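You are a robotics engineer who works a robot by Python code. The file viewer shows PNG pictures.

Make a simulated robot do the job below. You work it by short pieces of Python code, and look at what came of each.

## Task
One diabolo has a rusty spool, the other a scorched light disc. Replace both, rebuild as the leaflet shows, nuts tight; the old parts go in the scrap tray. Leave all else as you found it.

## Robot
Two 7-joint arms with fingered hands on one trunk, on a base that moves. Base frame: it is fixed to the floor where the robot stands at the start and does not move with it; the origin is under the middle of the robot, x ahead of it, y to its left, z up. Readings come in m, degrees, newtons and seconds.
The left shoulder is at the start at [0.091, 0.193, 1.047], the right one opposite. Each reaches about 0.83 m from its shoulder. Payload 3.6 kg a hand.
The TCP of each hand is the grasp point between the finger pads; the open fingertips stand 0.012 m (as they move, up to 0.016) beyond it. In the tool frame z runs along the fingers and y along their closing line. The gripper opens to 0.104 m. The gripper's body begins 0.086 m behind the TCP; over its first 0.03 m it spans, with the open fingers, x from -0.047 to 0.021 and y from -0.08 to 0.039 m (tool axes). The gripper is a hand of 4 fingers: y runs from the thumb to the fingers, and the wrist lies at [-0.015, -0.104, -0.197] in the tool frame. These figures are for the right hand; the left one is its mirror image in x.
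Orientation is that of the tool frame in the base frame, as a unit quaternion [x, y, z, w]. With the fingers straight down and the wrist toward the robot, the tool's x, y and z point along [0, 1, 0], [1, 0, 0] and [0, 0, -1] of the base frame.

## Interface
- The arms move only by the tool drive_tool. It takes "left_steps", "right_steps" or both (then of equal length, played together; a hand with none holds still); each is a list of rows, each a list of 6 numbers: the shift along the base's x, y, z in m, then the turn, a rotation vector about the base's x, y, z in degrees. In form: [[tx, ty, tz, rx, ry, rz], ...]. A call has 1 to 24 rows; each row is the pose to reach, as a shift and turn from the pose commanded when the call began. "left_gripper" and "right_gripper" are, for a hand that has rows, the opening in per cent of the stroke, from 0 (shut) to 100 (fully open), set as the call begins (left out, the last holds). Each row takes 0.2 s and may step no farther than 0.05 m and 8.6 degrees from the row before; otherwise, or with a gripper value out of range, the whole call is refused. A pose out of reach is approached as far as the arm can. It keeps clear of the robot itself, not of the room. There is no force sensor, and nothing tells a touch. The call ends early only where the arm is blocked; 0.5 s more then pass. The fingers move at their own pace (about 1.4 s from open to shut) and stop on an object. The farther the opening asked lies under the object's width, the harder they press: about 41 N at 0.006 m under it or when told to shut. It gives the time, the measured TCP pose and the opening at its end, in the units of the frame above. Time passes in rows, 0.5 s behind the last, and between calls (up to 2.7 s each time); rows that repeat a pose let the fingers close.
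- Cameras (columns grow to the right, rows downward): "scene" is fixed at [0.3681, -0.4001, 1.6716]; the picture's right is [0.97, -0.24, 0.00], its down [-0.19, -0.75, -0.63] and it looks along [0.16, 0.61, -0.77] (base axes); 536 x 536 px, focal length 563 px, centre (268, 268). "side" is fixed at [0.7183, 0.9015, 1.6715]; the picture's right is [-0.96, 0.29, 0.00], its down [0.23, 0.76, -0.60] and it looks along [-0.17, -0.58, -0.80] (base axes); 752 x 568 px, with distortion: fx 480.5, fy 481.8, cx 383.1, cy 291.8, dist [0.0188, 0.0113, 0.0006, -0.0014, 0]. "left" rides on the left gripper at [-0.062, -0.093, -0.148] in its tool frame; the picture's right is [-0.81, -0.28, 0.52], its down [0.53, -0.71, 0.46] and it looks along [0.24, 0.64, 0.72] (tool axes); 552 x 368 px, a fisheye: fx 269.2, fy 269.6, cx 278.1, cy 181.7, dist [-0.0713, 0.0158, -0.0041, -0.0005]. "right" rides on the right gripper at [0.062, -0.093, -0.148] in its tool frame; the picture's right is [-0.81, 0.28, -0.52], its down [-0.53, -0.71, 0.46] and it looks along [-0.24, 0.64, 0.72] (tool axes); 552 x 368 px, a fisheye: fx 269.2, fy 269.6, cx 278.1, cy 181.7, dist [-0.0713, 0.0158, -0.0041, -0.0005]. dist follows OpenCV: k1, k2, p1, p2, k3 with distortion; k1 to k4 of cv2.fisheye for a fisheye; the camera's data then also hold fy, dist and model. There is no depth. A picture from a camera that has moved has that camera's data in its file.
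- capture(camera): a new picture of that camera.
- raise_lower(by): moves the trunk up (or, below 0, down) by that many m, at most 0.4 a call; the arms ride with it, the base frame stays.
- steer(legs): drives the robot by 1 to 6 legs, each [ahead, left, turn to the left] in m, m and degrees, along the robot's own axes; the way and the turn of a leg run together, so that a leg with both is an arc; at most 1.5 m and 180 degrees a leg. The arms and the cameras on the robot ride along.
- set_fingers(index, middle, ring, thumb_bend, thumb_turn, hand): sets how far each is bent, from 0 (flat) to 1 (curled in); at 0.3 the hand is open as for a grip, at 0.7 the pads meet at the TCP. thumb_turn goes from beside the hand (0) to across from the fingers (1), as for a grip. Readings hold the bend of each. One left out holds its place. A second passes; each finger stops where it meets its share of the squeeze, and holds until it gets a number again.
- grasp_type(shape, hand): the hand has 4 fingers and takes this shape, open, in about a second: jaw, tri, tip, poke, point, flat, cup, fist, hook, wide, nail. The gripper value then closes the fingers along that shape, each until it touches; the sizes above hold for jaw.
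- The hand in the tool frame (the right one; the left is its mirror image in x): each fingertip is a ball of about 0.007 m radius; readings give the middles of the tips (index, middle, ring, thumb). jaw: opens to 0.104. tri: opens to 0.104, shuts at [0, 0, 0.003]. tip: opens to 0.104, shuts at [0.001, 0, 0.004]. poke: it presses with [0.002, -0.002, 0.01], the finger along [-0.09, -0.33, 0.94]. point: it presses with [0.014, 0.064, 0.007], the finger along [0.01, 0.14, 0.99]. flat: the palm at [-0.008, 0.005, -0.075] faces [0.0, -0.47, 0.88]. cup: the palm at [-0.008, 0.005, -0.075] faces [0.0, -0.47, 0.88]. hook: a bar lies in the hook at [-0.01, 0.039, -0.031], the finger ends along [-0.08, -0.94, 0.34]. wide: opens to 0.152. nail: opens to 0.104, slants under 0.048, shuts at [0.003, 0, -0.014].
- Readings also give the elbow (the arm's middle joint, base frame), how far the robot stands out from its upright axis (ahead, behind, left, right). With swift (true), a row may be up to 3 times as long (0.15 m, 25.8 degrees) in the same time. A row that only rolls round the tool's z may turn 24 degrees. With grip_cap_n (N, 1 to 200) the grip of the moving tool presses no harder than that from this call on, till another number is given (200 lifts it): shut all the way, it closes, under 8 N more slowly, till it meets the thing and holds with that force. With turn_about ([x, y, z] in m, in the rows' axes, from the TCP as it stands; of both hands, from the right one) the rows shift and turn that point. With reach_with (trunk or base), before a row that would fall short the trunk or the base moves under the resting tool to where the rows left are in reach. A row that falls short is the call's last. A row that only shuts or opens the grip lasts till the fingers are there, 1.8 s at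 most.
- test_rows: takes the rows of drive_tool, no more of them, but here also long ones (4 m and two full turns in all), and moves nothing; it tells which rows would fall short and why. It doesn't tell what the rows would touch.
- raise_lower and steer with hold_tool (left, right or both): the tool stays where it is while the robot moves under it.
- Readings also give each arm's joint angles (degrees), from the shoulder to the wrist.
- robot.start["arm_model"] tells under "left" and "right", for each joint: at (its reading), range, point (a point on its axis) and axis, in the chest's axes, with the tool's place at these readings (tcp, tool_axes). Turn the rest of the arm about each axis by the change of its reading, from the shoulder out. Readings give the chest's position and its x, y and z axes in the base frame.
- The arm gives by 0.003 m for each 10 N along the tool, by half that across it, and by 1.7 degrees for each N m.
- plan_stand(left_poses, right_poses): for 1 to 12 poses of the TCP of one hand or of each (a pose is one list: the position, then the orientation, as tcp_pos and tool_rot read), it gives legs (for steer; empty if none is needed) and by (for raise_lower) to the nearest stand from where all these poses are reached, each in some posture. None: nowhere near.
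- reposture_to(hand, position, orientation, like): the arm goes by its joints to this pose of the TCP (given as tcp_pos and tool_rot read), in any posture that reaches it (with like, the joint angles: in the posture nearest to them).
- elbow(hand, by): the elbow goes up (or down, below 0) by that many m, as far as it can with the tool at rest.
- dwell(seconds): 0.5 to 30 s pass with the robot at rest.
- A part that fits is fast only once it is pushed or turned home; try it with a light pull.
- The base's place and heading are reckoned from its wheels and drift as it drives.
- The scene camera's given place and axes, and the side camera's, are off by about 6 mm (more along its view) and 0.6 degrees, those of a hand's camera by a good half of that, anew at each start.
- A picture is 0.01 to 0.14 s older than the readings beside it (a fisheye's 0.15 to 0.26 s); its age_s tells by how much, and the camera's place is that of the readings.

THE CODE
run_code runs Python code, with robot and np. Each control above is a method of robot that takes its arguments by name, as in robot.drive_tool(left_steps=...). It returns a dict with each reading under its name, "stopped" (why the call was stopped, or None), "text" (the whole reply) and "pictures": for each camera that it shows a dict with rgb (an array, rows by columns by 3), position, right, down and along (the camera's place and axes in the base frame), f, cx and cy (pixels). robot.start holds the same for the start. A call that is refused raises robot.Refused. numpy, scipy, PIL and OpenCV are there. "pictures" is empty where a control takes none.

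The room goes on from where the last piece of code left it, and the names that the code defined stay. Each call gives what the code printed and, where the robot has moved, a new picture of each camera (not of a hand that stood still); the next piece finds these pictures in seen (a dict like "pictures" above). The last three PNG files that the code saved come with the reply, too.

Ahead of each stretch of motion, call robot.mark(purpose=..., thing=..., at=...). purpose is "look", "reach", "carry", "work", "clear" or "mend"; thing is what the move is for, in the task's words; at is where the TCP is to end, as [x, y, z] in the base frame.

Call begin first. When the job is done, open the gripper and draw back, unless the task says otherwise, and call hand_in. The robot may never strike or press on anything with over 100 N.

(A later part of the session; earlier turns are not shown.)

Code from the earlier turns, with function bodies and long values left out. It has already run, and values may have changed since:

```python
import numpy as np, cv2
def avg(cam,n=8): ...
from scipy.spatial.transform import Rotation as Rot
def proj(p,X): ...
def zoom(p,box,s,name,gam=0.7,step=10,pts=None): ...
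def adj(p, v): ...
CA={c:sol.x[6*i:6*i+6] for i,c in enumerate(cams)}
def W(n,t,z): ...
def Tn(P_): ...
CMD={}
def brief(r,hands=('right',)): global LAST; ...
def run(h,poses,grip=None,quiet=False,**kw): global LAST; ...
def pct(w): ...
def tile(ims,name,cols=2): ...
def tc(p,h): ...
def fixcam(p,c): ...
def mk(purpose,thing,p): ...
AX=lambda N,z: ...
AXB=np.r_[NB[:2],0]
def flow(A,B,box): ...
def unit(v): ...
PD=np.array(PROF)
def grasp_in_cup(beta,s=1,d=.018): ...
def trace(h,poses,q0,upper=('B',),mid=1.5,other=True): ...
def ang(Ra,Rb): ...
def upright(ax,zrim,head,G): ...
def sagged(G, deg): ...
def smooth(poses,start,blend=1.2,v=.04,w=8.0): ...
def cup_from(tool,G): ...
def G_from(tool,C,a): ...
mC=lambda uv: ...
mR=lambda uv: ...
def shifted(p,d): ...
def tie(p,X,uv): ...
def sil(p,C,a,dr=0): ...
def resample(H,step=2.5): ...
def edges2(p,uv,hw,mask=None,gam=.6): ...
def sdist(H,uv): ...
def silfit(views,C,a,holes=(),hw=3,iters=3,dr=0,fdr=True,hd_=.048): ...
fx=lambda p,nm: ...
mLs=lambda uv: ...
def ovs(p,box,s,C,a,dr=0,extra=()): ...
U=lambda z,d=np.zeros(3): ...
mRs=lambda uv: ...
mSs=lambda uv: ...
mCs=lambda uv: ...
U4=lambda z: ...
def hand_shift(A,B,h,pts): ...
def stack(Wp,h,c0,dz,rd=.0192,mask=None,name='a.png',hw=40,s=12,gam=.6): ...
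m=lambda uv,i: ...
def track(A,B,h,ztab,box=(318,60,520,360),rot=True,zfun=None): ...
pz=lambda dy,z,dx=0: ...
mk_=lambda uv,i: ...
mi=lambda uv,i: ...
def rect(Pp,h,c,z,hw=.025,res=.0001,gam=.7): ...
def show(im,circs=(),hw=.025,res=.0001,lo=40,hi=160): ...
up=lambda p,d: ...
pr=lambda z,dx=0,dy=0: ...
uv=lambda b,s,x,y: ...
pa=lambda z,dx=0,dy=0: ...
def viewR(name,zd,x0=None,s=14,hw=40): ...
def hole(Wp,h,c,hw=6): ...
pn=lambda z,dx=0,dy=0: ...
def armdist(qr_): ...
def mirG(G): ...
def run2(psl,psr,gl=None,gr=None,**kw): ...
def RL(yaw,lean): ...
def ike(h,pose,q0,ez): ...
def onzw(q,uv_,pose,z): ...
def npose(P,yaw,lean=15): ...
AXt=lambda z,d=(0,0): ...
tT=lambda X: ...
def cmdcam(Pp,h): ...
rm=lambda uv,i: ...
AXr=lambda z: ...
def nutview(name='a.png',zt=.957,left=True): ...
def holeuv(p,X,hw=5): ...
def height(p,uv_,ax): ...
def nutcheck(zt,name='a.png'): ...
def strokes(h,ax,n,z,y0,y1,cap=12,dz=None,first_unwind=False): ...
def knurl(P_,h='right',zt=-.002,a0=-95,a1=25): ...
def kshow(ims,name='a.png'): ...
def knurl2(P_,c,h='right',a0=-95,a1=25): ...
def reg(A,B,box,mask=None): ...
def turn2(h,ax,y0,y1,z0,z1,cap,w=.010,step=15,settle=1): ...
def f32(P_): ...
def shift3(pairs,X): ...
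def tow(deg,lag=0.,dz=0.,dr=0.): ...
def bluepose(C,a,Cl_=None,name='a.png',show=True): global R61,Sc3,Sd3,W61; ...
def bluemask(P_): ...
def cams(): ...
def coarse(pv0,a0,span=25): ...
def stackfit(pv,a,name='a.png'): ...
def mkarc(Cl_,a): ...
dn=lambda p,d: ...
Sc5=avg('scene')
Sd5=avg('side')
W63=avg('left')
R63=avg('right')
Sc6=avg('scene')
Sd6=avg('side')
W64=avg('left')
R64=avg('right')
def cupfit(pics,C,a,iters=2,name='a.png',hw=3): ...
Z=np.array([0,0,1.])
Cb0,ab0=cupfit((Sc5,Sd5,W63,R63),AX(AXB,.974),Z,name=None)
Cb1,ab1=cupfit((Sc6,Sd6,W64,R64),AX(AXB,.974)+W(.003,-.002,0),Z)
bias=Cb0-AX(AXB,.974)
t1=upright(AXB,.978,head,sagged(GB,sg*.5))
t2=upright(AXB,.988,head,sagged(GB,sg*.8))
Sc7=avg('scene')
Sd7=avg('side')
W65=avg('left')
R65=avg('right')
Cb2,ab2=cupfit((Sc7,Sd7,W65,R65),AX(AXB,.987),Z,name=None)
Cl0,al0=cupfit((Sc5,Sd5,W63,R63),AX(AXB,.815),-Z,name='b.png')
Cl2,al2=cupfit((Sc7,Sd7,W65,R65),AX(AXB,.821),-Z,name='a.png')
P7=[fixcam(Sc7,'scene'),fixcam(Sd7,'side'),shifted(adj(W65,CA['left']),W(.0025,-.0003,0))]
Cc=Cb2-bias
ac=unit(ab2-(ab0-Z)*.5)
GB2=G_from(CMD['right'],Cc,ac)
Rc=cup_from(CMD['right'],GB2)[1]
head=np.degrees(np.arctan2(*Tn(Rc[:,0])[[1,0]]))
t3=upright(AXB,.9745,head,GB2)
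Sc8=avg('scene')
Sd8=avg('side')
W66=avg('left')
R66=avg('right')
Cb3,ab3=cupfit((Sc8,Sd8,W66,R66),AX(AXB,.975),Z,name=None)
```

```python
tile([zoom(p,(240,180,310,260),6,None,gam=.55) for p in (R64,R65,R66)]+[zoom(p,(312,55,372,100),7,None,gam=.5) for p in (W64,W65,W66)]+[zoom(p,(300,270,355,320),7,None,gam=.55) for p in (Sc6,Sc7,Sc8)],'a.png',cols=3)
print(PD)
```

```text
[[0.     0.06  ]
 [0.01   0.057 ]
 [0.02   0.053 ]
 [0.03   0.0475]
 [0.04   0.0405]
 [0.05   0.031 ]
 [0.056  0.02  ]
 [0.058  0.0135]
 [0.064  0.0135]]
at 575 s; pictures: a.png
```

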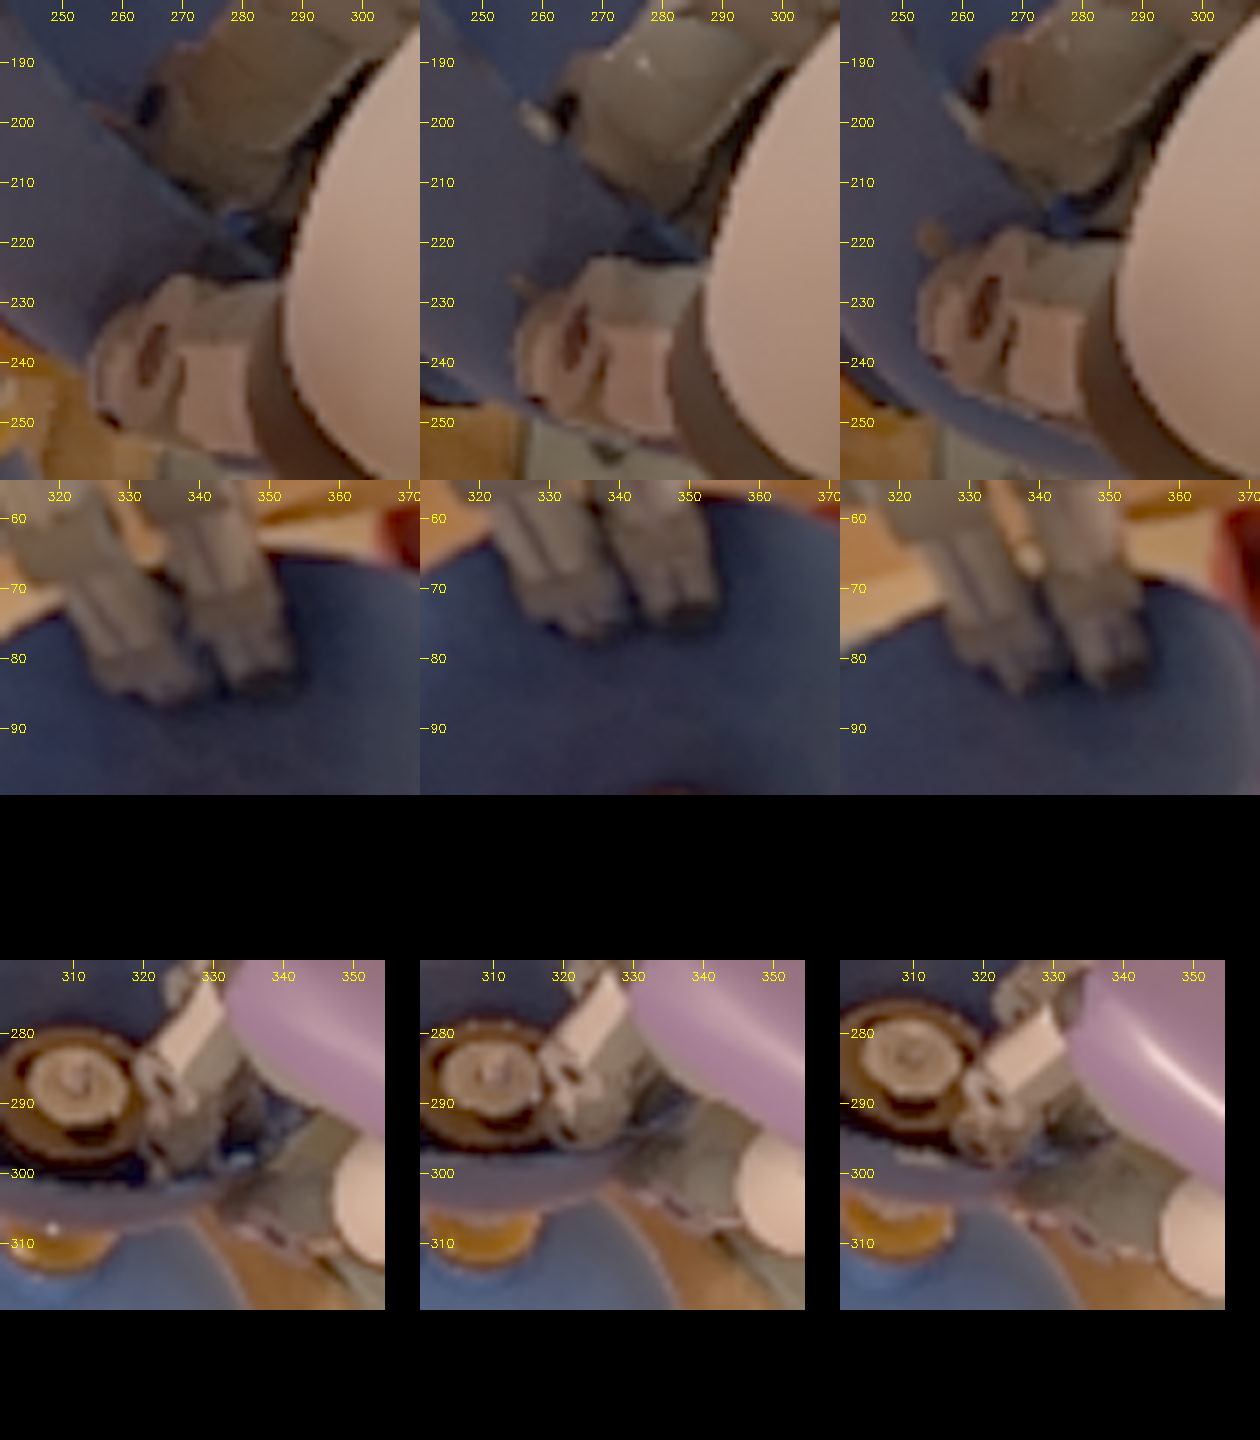

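```python
mk('mend','upper cup of the blue diabolo',CMD['right'][0])
r=robot.set_fingers(thumb_bend=0.71,hand='right'); LAST=r; brief(r,('right',))
def shots(): return (avg('scene'),avg('side'),avg('left'),avg('right'))
REF=(Sc5,Sd5,W63,R63)
def report(P_,C0_,name='a.png'):
    print('lower cup',flow(Sc5,P_[0],(268,320,340,362)),flow(Sd5,P_[1],(322,235,362,268)),flow(W63,P_[2],(345,170,412,205)))
    C_,a_=cupfit(P_,C0_,Z,name=None)
    print('spool',shift3([(Sc5,P_[0],P7[0],6),(Sd5,P_[1],P7[1],6),(W63,P_[2],P7[2],9)],AX(AXB,.893))[0])
    tile([zoom(P_[0],(255,235,375,355),5,None),zoom(P_[1],(295,145,415,265),5,None),zoom(P_[2],(280,25,430,175),4,None),zoom(P_[3],(150,120,350,320),3,None)],name)
    return C_-bias,unit(a_-(ab0-Z)*.5)
Q1=shots(); Cc,ac=report(Q1,AX(AXB,.974)+W(.004,0,0))
```

```text
t=576.2 stopped=None
 right: T=[ 0.5647 -0.1728  0.9609] yaw=91.0 err(mm,T)=[ 0.1 -1.3 -0.3] roterr=[-0.06  0.29  0.04] w=0.0009 q=[114.6, 75.3, -73.0, 107.4, 149.4, -63.9, -71.1] elbow=[ 0.3139 -0.486   1.0431]
   tips=[[0.01, 0.008, 0.0043], [-0.0082, 0.0056, 0.0045], [-0.0246, -0.0052, -0.0665], [0.0029, -0.0059, 0.0034]] bend=[0.67, 0.7, 1.0, 0.7, 1.0]
lower cup [-0.27 -0.14] [0.13 0.11] [0.1 0.1]
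[ 0.5689 -0.1189  0.9735] [0.0191 0.0024 0.9998] tilt 1.1 0.21 [46, 43, 64, 33]
[-3.78 -3.8 ] [0.17 0.97] [0.05 0.1 ] spool [-0.1982  5.3107  3.6237]
at 576 s; pictures: scene, side, a.png
```

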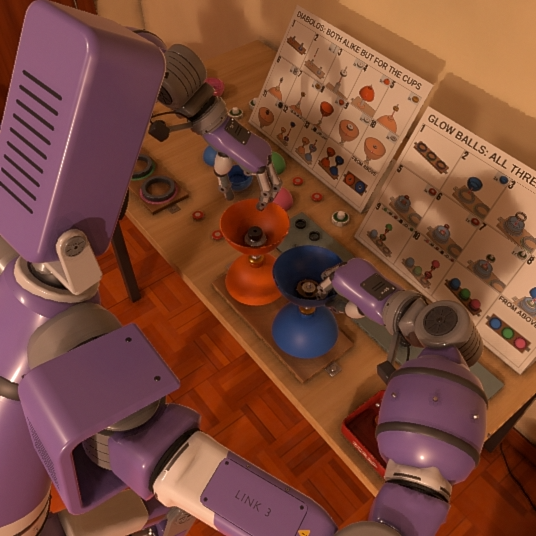

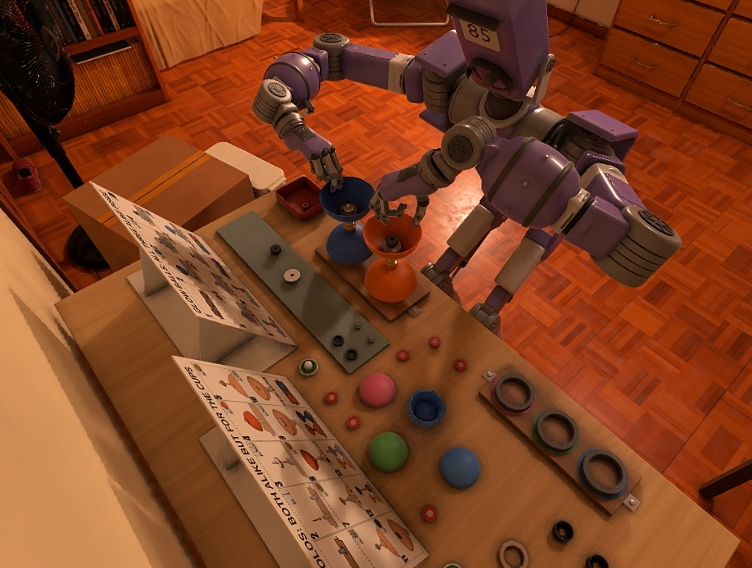

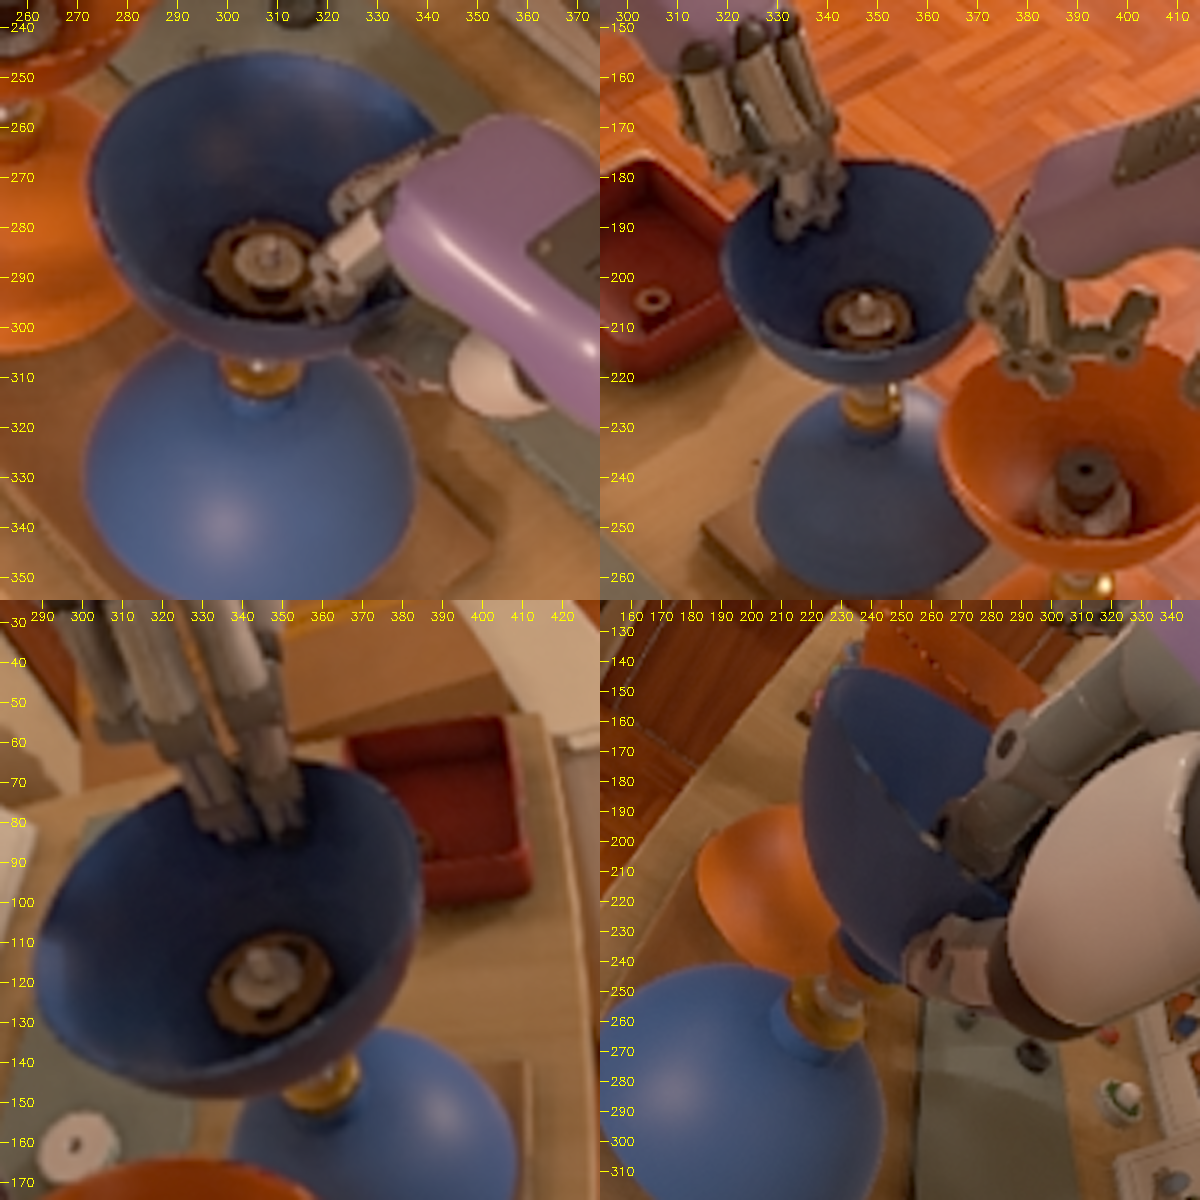

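```python
mk('mend','upper cup of the blue diabolo',CMD['right'][0])
r=robot.set_fingers(index=0.74,middle=0.725,thumb_bend=0.715,hand='right'); LAST=r; brief(r,('right',))
def gap(r=None):
    t=np.array((r or LAST)['right_fingertips']); i,m,th=t[0],t[1],t[3]; d=unit((i-m)[:2]); nrm=np.array([-d[1],d[0]])
    return dict(gap=round(abs((i-th)[:2]@nrm)*1000,1),twist=round(np.degrees(np.arctan2(d[1],d[0])),1),ti=round(np.linalg.norm(i-th)*1000,1),frac=round(((th-m)[:2]@d)/np.linalg.norm((i-m)[:2]),2))
print(gap())
Q1=shots(); Cc,ac=report(Q1,AX(AXB,.974))
```

```text
t=577.7 stopped=None
 right: T=[ 0.5648 -0.1729  0.961 ] yaw=91.0 err(mm,T)=[ 0.2 -1.4 -0.2] roterr=[-0.06  0.29  0.04] w=0.0001 q=[114.7, 75.3, -73.0, 107.3, 149.4, -63.9, -71.1] elbow=[ 0.3139 -0.486   1.0431]
   tips=[[0.0056, 0.0032, 0.0031], [-0.0114, 0.004, 0.0004], [-0.0246, -0.0052, -0.0665], [0.0003, -0.0064, 0.0032]] bend=[0.71, 0.72, 1.0, 0.7, 1.0]
{'gap': np.float64(9.8), 'twist': np.float64(-2.7), 'ti': np.float64(11.0), 'frac': np.float64(0.72)}
lower cup [-0.84 -0.18] [0.12 0.1 ] [0.09 0.06]
[ 0.576  -0.1237  0.9733] [ 0.0679 -0.0358  0.997 ] tilt 4.4 0.21 [47, 46, 57, 32]
[ 5.74 -1.71] [-1.06  0.13] [-3.94 -3.74] spool [ 5.3914 -3.0191  2.8239]
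at 578 s; pictures: scene, side, a.png
```

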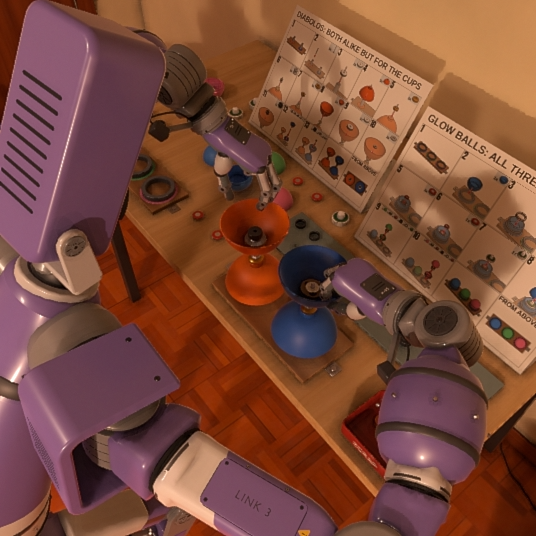

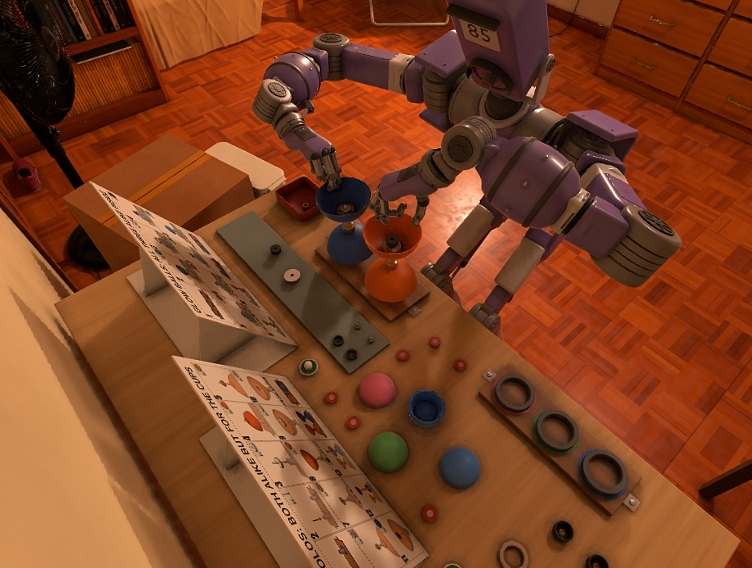

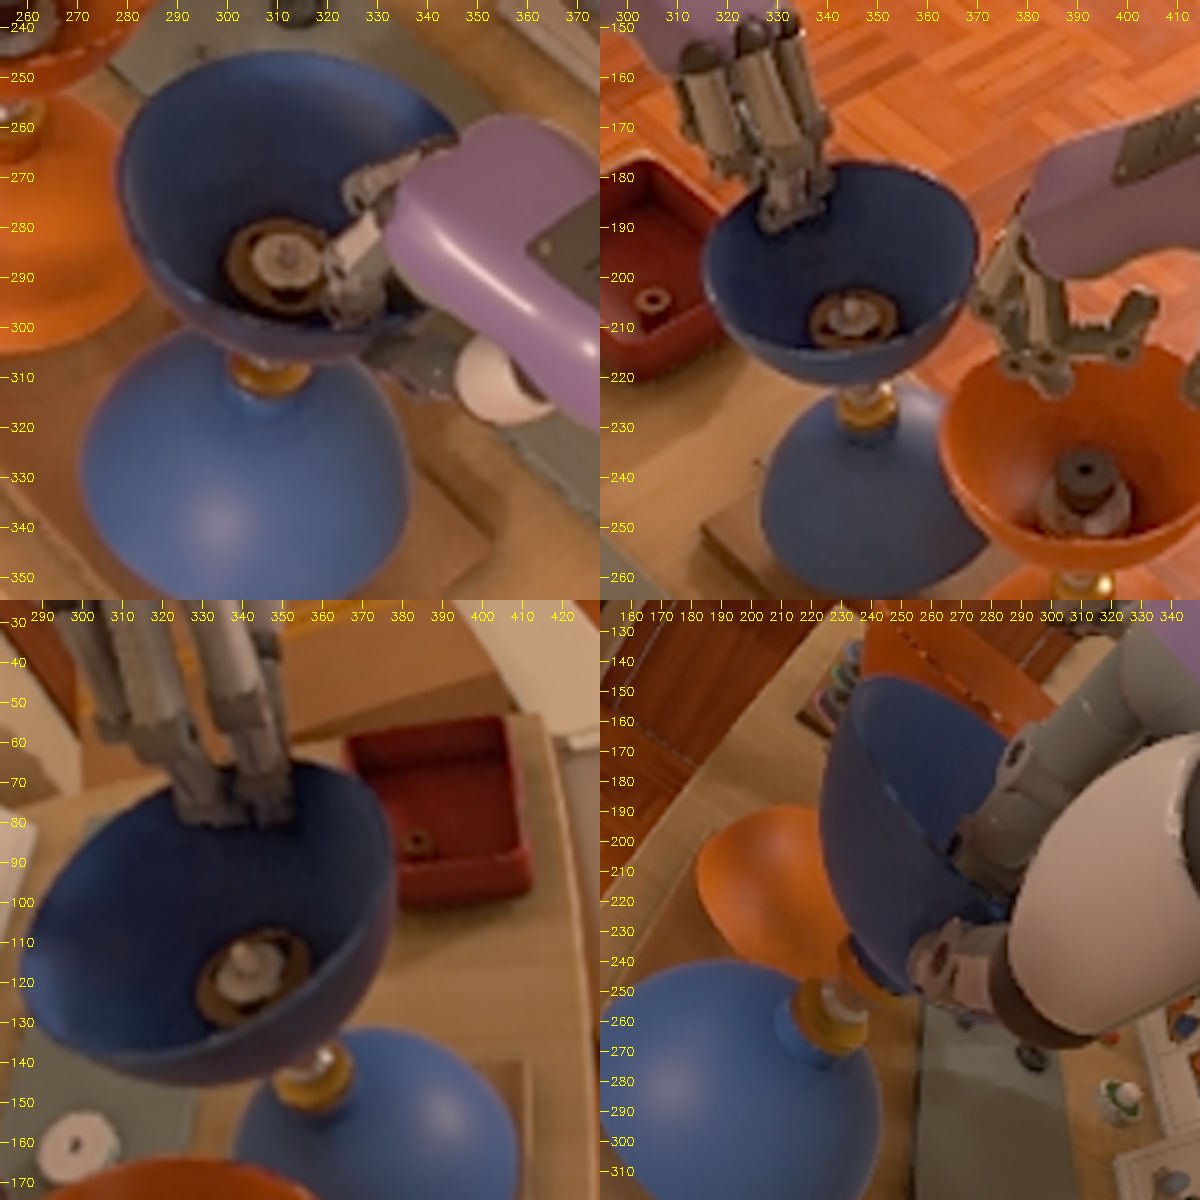

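```python
def level(Cc,ac,z,sag=0,head=None):
    G=G_from(CMD['right'],Cc,ac); pin=CMD['right'][0]+CMD['right'][1]@[0,0,.0035]
    if head is None: d=Tn(pin-AX(AXB,pin[2])); head=np.degrees(np.arctan2(d[1],d[0]))
    t_=upright(AXB,z,head,sagged(G,-sag))
    print('head',round(head,1),'rel tilt',np.degrees(np.arccos(-G[1][2,2])).round(1),'move',Tn(t_[0]-CMD['right'][0])*1000,Tn(Rot.from_matrix(t_[1]@CMD['right'][1].T).as_rotvec(degrees=True)))
    return t_,G
t4,GB3=level(Cc,ac,.9745,1.0); t5,_=level(Cc,ac,.980,3.0); print(GB3)
mk('work','upper cup of the blue diabolo',t5[0])
r=run('right',smooth([(t4[0],t4[1],.003,3),(t5[0],t5[1],.003,2)],CMD['right'],blend=.8)+[t5],grip_cap_n=12); print(gap())
Q2=shots(); Cc,ac=report(Q2,AX(AXB,.979))
```

```text
head -92.6 rel tilt 28.8 move [0.1536 2.0601 0.9531] [-0.6805 -4.2638  9.4461]
head -92.6 rel tilt 28.8 move [0.1776 1.9569 6.3923] [ 1.31   -4.1051  9.6008]
(array([ 0.0485, -0.    , -0.0123]), array([[ 0.2047, -0.8523, -0.4814],
       [-0.9722, -0.2342,  0.0012],
       [-0.1137,  0.4677, -0.8765]]))
t=580.0 stopped=None
 right: T=[ 0.5661 -0.1692  0.9686] yaw=103.0 err(mm,T)=[1.4 0.3 1. ] roterr=[-0.34  0.14 -0.16] w=0.0001 q=[114.0, 70.8, -70.8, 102.3, 151.3, -72.1, -78.6] elbow=[ 0.3363 -0.4767  1.0386]
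   tips=[[0.0063, 0.0021, 0.0015], [-0.0114, 0.004, 0.0004], [-0.0246, -0.0052, -0.0665], [0.0006, -0.0083, 0.0038]] bend=[0.72, 0.72, 1.0, 0.7, 1.0]
{'gap': np.float64(10.9), 'twist': np.float64(-6.1), 'ti': np.float64(12.1), 'frac': np.float64(0.74)}
lower cup [0.71 0.  ] [-0.32 -0.05] [-0.04 -0.19]
[ 0.5582 -0.1179  0.9739] [-0.0711  0.0183  0.9973] tilt 4.2 0.25 [56, 38, 77, 37]
[-2.02  1.71] [ 1.13 -0.98] [3.13 4.04] spool [-3.7495  1.2604 -2.3235]
at 580 s; pictures: scene, right, side, a.png
```

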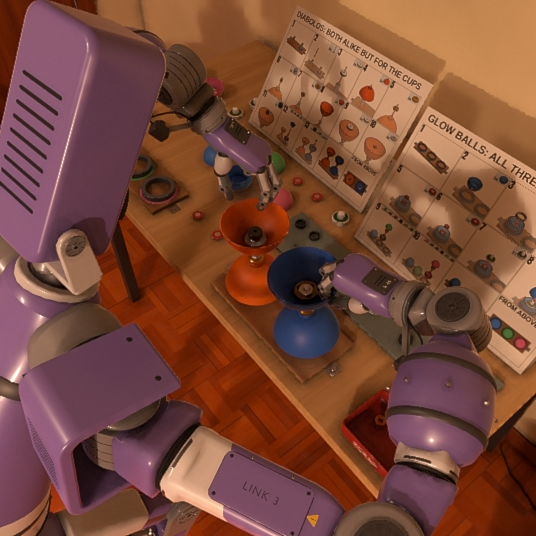

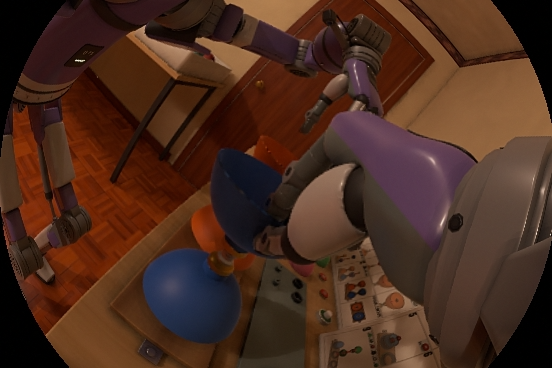

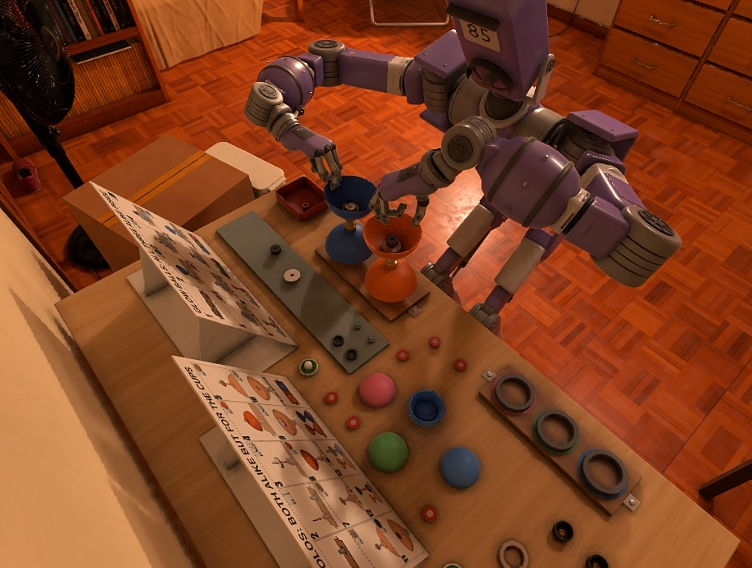

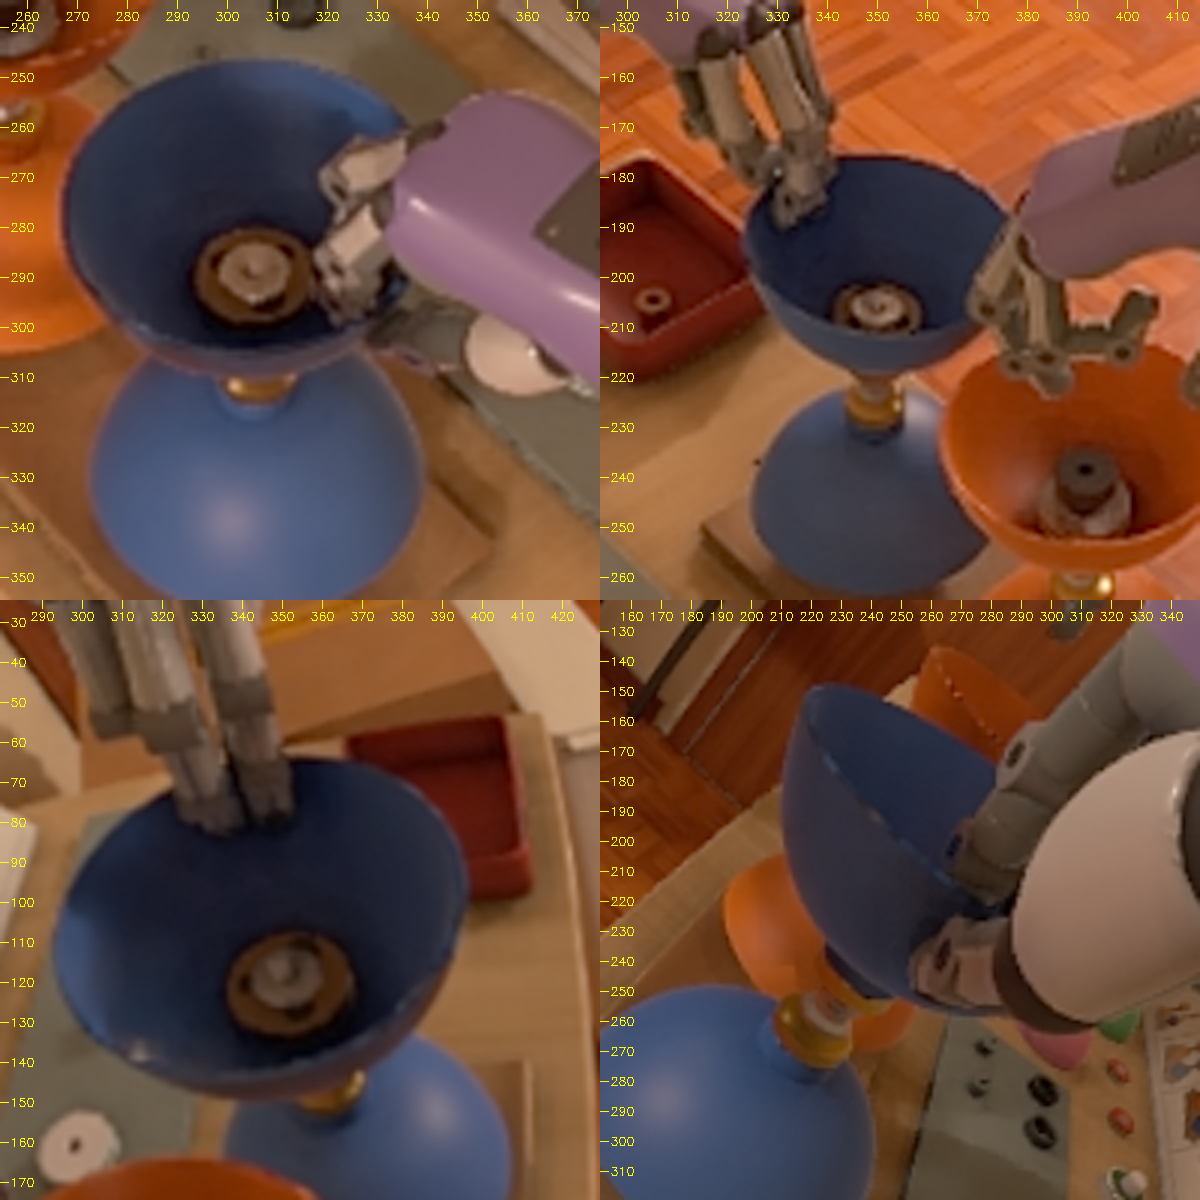

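```python
ST=[(R64,[[0.008,0.0062,0.0032],[-0.0092,0.0045,0.0044],[-0.0002,-0.0079,0.0034]]),(R65,[[0.0089,0.0049,0.0024],[-0.0078,0.0034,0.0034],[0.0016,-0.005,0.0023]]),(R66,[[0.0105,0.0078,0.0047],[-0.0078,0.0034,0.0034],[0.0035,-0.0017,0.0007]]),(Q1[3],[[0.0056,0.0032,0.0031],[-0.0114,0.004,0.0004],[0.0003,-0.0064,0.0032]]),(Q2[3],[[0.0063,0.0021,0.0015],[-0.0114,0.004,0.0004],[0.0006,-0.0083,0.0038]])]
def toolpose(pic):
    q=tc(pic,'right'); pw=adj(pic,CA['right']); Rq=np.array([q['right'],q['down'],q['along']]).T; Rw=np.array([pw['right'],pw['down'],pw['along']]).T
    R=Rw@Rq.T; return pw['position']-R@q['position'],R
sets=[(Sc6,Sd6,W64,R64),(Sc7,Sd7,W65,R65),(Sc8,Sd8,W66,R66),Q1,Q2]; ini=[Cb1,Cb2,Cb3,AX(AXB,.974)+W(.008,-.003,0),AX(AXB,.974)+W(-.008,.003,0)]
ims=[]
for P_,c_,(pic,tp) in zip(sets,ini,ST):
    C_,a_=cupfit(P_,c_,Z,name=None); p,R=toolpose(pic)
    # refine with the hand camera alone in position only
    out=[]
    for t_ in tp:
        X=p+R@np.array(t_); d=X-C_; dep=-(d@a_); rad=np.linalg.norm(d+dep*a_); ro=np.interp(dep,PD[:,0],PD[:,1]); out.append((round(dep*1000,1),round((rad-ro)*.915*1000,1)))
    print('   depth, outside outer surface (mm): index,middle,thumb',[tuple(map(float,o)) for o in out])
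    q=tc(pic,'right'); c=zoom(pic,(235,185,305,255),6,None,gam=.55,step=0)
    for t_,col in zip(tp,[(255,0,0),(0,255,0),(255,255,0)]):
        u,v=proj(q,np.array(t_))[0]; rr=.007/np.linalg.norm(np.array(t_)-q['position'])*269
        cv2.circle(c,(int((u-235+.5)*6),int((v-185+.5)*6)),int(rr*6),col,1)
    ims.append(c)
tile(ims,'a.png',cols=3)
```

```text
[ 0.5714 -0.1227  0.9741] [ 0.0436 -0.0327  0.9985] tilt 3.1 0.32 [54, 43, 63, 29]
   depth, outside outer surface (mm): index,middle,thumb [(12.8, -9.0), (13.7, -8.3), (17.8, 3.7)]
[ 0.5663 -0.1208  0.9819] [-0.0155  0.0683  0.9975] tilt 4.0 0.21 [48, 46, 71, 35]
   depth, outside outer surface (mm): index,middle,thumb [(13.0, -5.9), (14.0, -5.5), (17.6, 2.7)]
[ 0.5785 -0.1191  0.9745] [ 0.1187 -0.0665  0.9907] tilt 7.8 0.26 [52, 45, 47, 35]
   depth, outside outer surface (mm): index,middle,thumb [(10.6, -5.1), (8.4, -5.9), (10.0, 1.4)]
[ 0.576  -0.1237  0.9733] [ 0.0684 -0.0355  0.997 ] tilt 4.4 0.2 [46, 46, 58, 32]
   depth, outside outer surface (mm): index,middle,thumb [(12.8, -6.6), (8.2, -9.9), (16.8, 1.0)]
[ 0.5581 -0.1181  0.9739] [-0.0737  0.0149  0.9972] tilt 4.3 0.27 [52, 40, 73, 36]
   depth, outside outer surface (mm): index,middle,thumb [(8.3, -7.9), (5.7, -9.4), (15.6, 0.9)]
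at 580 s; pictures: a.png
```

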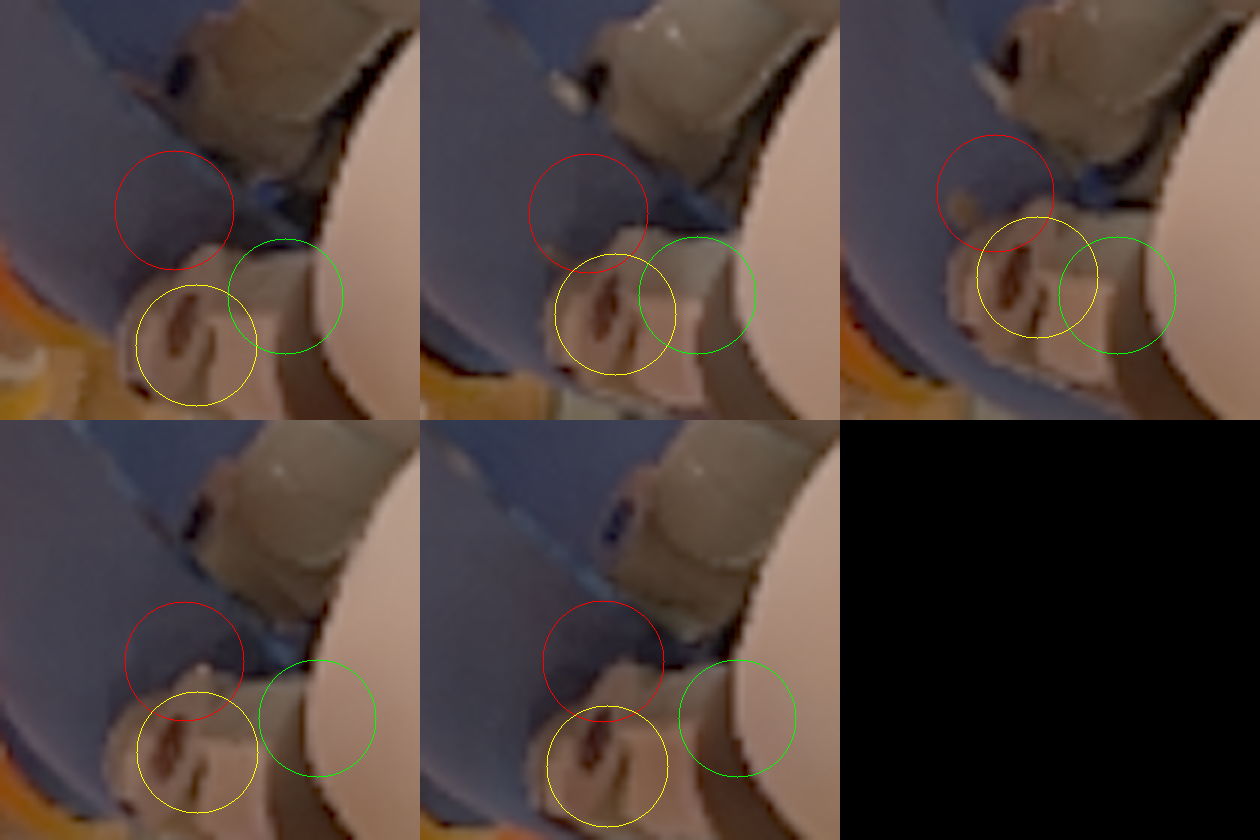

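```python
G1=grasp_in_cup(0,1,d=.026); print(G1,np.degrees(np.arccos(-G1[1][2,2])))
g1=upright(AXB,.974,-90,sagged(G1,-1.0)); g1=(g1[0]+W(-.002,.002,0),g1[1]); print(Tn(g1[0]),Tn(g1[0]-CMD['right'][0])*1000,ang(g1[1],CMD['right'][1]))
ps=[tuple(CMD['right'])]+smooth([(g1[0],g1[1],.006,5)],CMD['right'],blend=.8)+[g1]
print(trace('right',ps,LAST['right_joint angles'],upper=())[1:4])
mk('mend','upper cup of the blue diabolo',g1[0])
r=run('right',ps,grip=pct(.028),grip_cap_n=7)
Q3=shots(); Cc,ac=report(Q3,AX(AXB,.974))
def wall(P_,Cc,ac,r=None):
    p,R=toolpose(P_[3]); o=[]
    for k in (0,1,3):
        d=p+R@np.array((r or LAST)['right_fingertips'][k])-(Cc+bias); dep=-(d@ac); rad=np.linalg.norm(d+dep*ac); o.append((round(float(dep*1000),1),round(float((rad-np.interp(dep,PD[:,0],PD[:,1]))*.9*1000),1)))
    print('depth/out',o,'rel tilt',np.degrees(np.arccos(-R[:,2]@ac)).round(1))
wall(Q3,Cc,ac)
```

```text
(array([ 0.0501,  0.    , -0.023 ]), array([[ 0.    , -0.8706, -0.4919],
       [-1.    , -0.    ,  0.    ],
       [-0.    ,  0.4919, -0.8706]])) 29.466448275120072
[ 0.5649 -0.1691  0.951 ] [  0.1384   0.4611 -16.5766] 11.427740142491352
(np.float64(0.0), 13, {'table': 0.161, 'B': 0.032, 'O': 0.166, 'leaf': 0.234, 'tray': 0.156, 'balls': 0.389, 'arm': 0.152})
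t=582.6 stopped=None
 right: T=[ 0.565  -0.1703  0.9512] yaw=90.0 err(mm,T)=[ 0.1 -1.3  0.2] roterr=[-0.17  0.14  0.08] w=0.0261 q=[113.2, 74.1, -73.9, 106.3, 149.7, -63.9, -71.2] elbow=[ 0.3213 -0.4825  1.0462]
   tips=[[0.0083, 0.0214, 0.0044], [-0.0082, 0.0205, 0.0046], [-0.0246, -0.0066, -0.0544], [-0.0003, -0.0217, 0.003]] bend=[0.59, 0.6, 0.95, 0.6, 1.0]
lower cup [-0.14 -0.  ] [0.1 0.1] [ 0.13 -0.04]
[ 0.5667 -0.1216  0.9724] [-0.0129 -0.013   0.9998] tilt 1.1 0.2 [53, 41, 61, 49]
[1.12 0.87] [0.1  0.07] [ 0.01 -1.09] spool [ 0.0878 -1.5616 -0.6544]
depth/out [(14.1, -23.6), (14.9, -23.4), (34.2, 19.0)] rel tilt 29.5
at 583 s; pictures: scene, right, side, a.png
```

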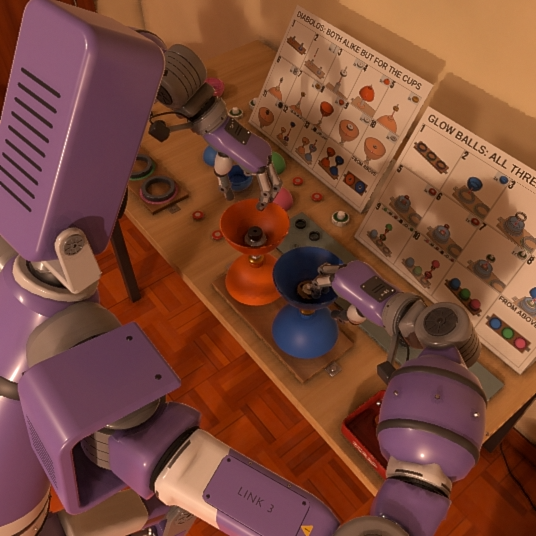

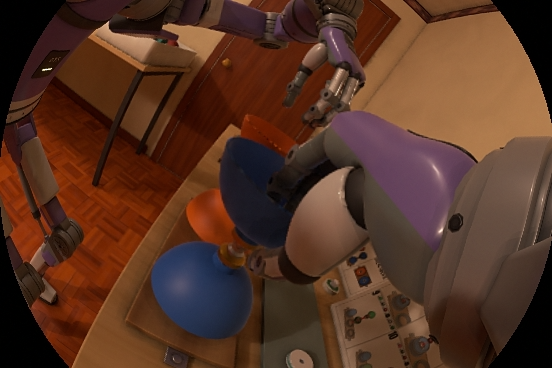

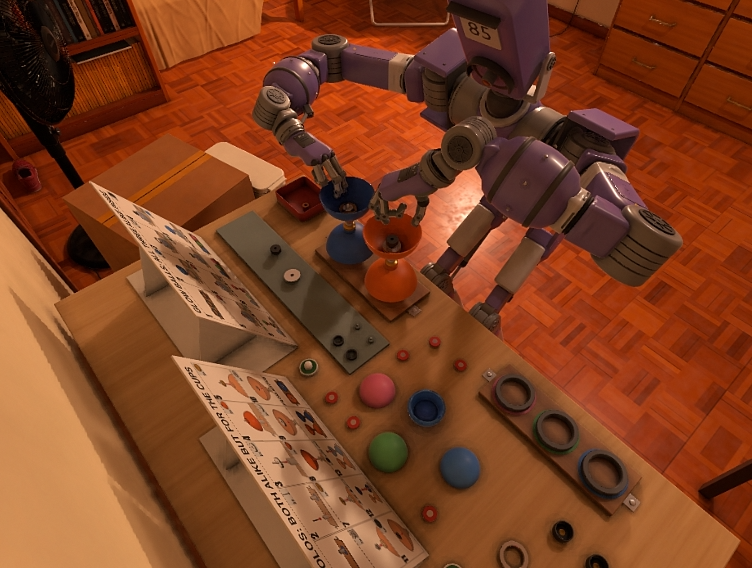

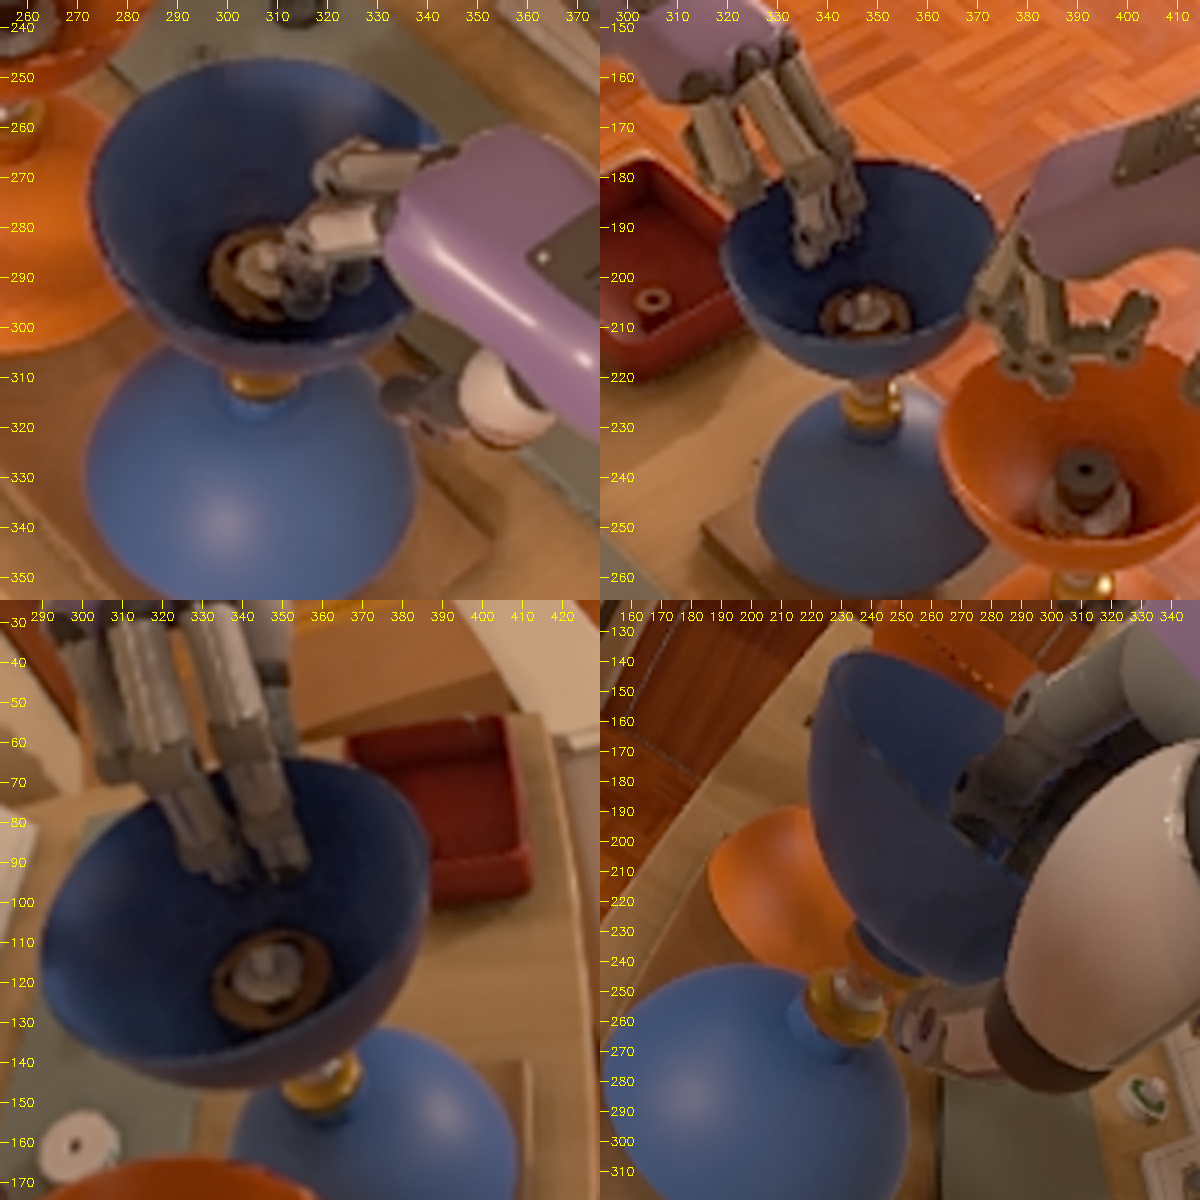

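```python
mk('reach','upper cup of the blue diabolo',g1[0])
r=run('right',[g1],grip=0,grip_cap_n=7); print(gap())
Q4=shots(); Cc,ac=report(Q4,AX(AXB,.974)); wall(Q4,Cc,ac)
```

```text
t=584.3 stopped=None
 right: T=[ 0.5648 -0.1703  0.9512] yaw=90.0 err(mm,T)=[-0.1 -1.2  0.2] roterr=[-0.17  0.14  0.08] w=0.0 q=[113.2, 74.1, -73.9, 106.3, 149.7, -63.9, -71.2] elbow=[ 0.3213 -0.4825  1.0462]
   tips=[[0.0087, 0.0062, 0.0035], [-0.0075, 0.0059, 0.0042], [-0.0255, -0.0075, -0.0585], [-0.0006, -0.005, 0.0027]] bend=[0.7, 0.7, 0.98, 0.7, 1.0]
{'gap': np.float64(11.0), 'twist': np.float64(1.1), 'ti': np.float64(14.6), 'frac': np.float64(0.41)}
lower cup [-0.2  -0.18] [0.1 0.1] [0.1 0.1]
[ 0.5657 -0.1187  0.9733] [-0.0172  0.0101  0.9998] tilt 1.1 0.24 [53, 40, 62, 45]
[1.   0.04] [0.11 0.09] [0.1  1.11] spool [ 0.5581  0.0239 -0.8359]
depth/out [(22.7, -6.4), (23.7, -6.5), (27.9, 4.3)] rel tilt 30.8
at 584 s; pictures: scene, right, side, a.png
```

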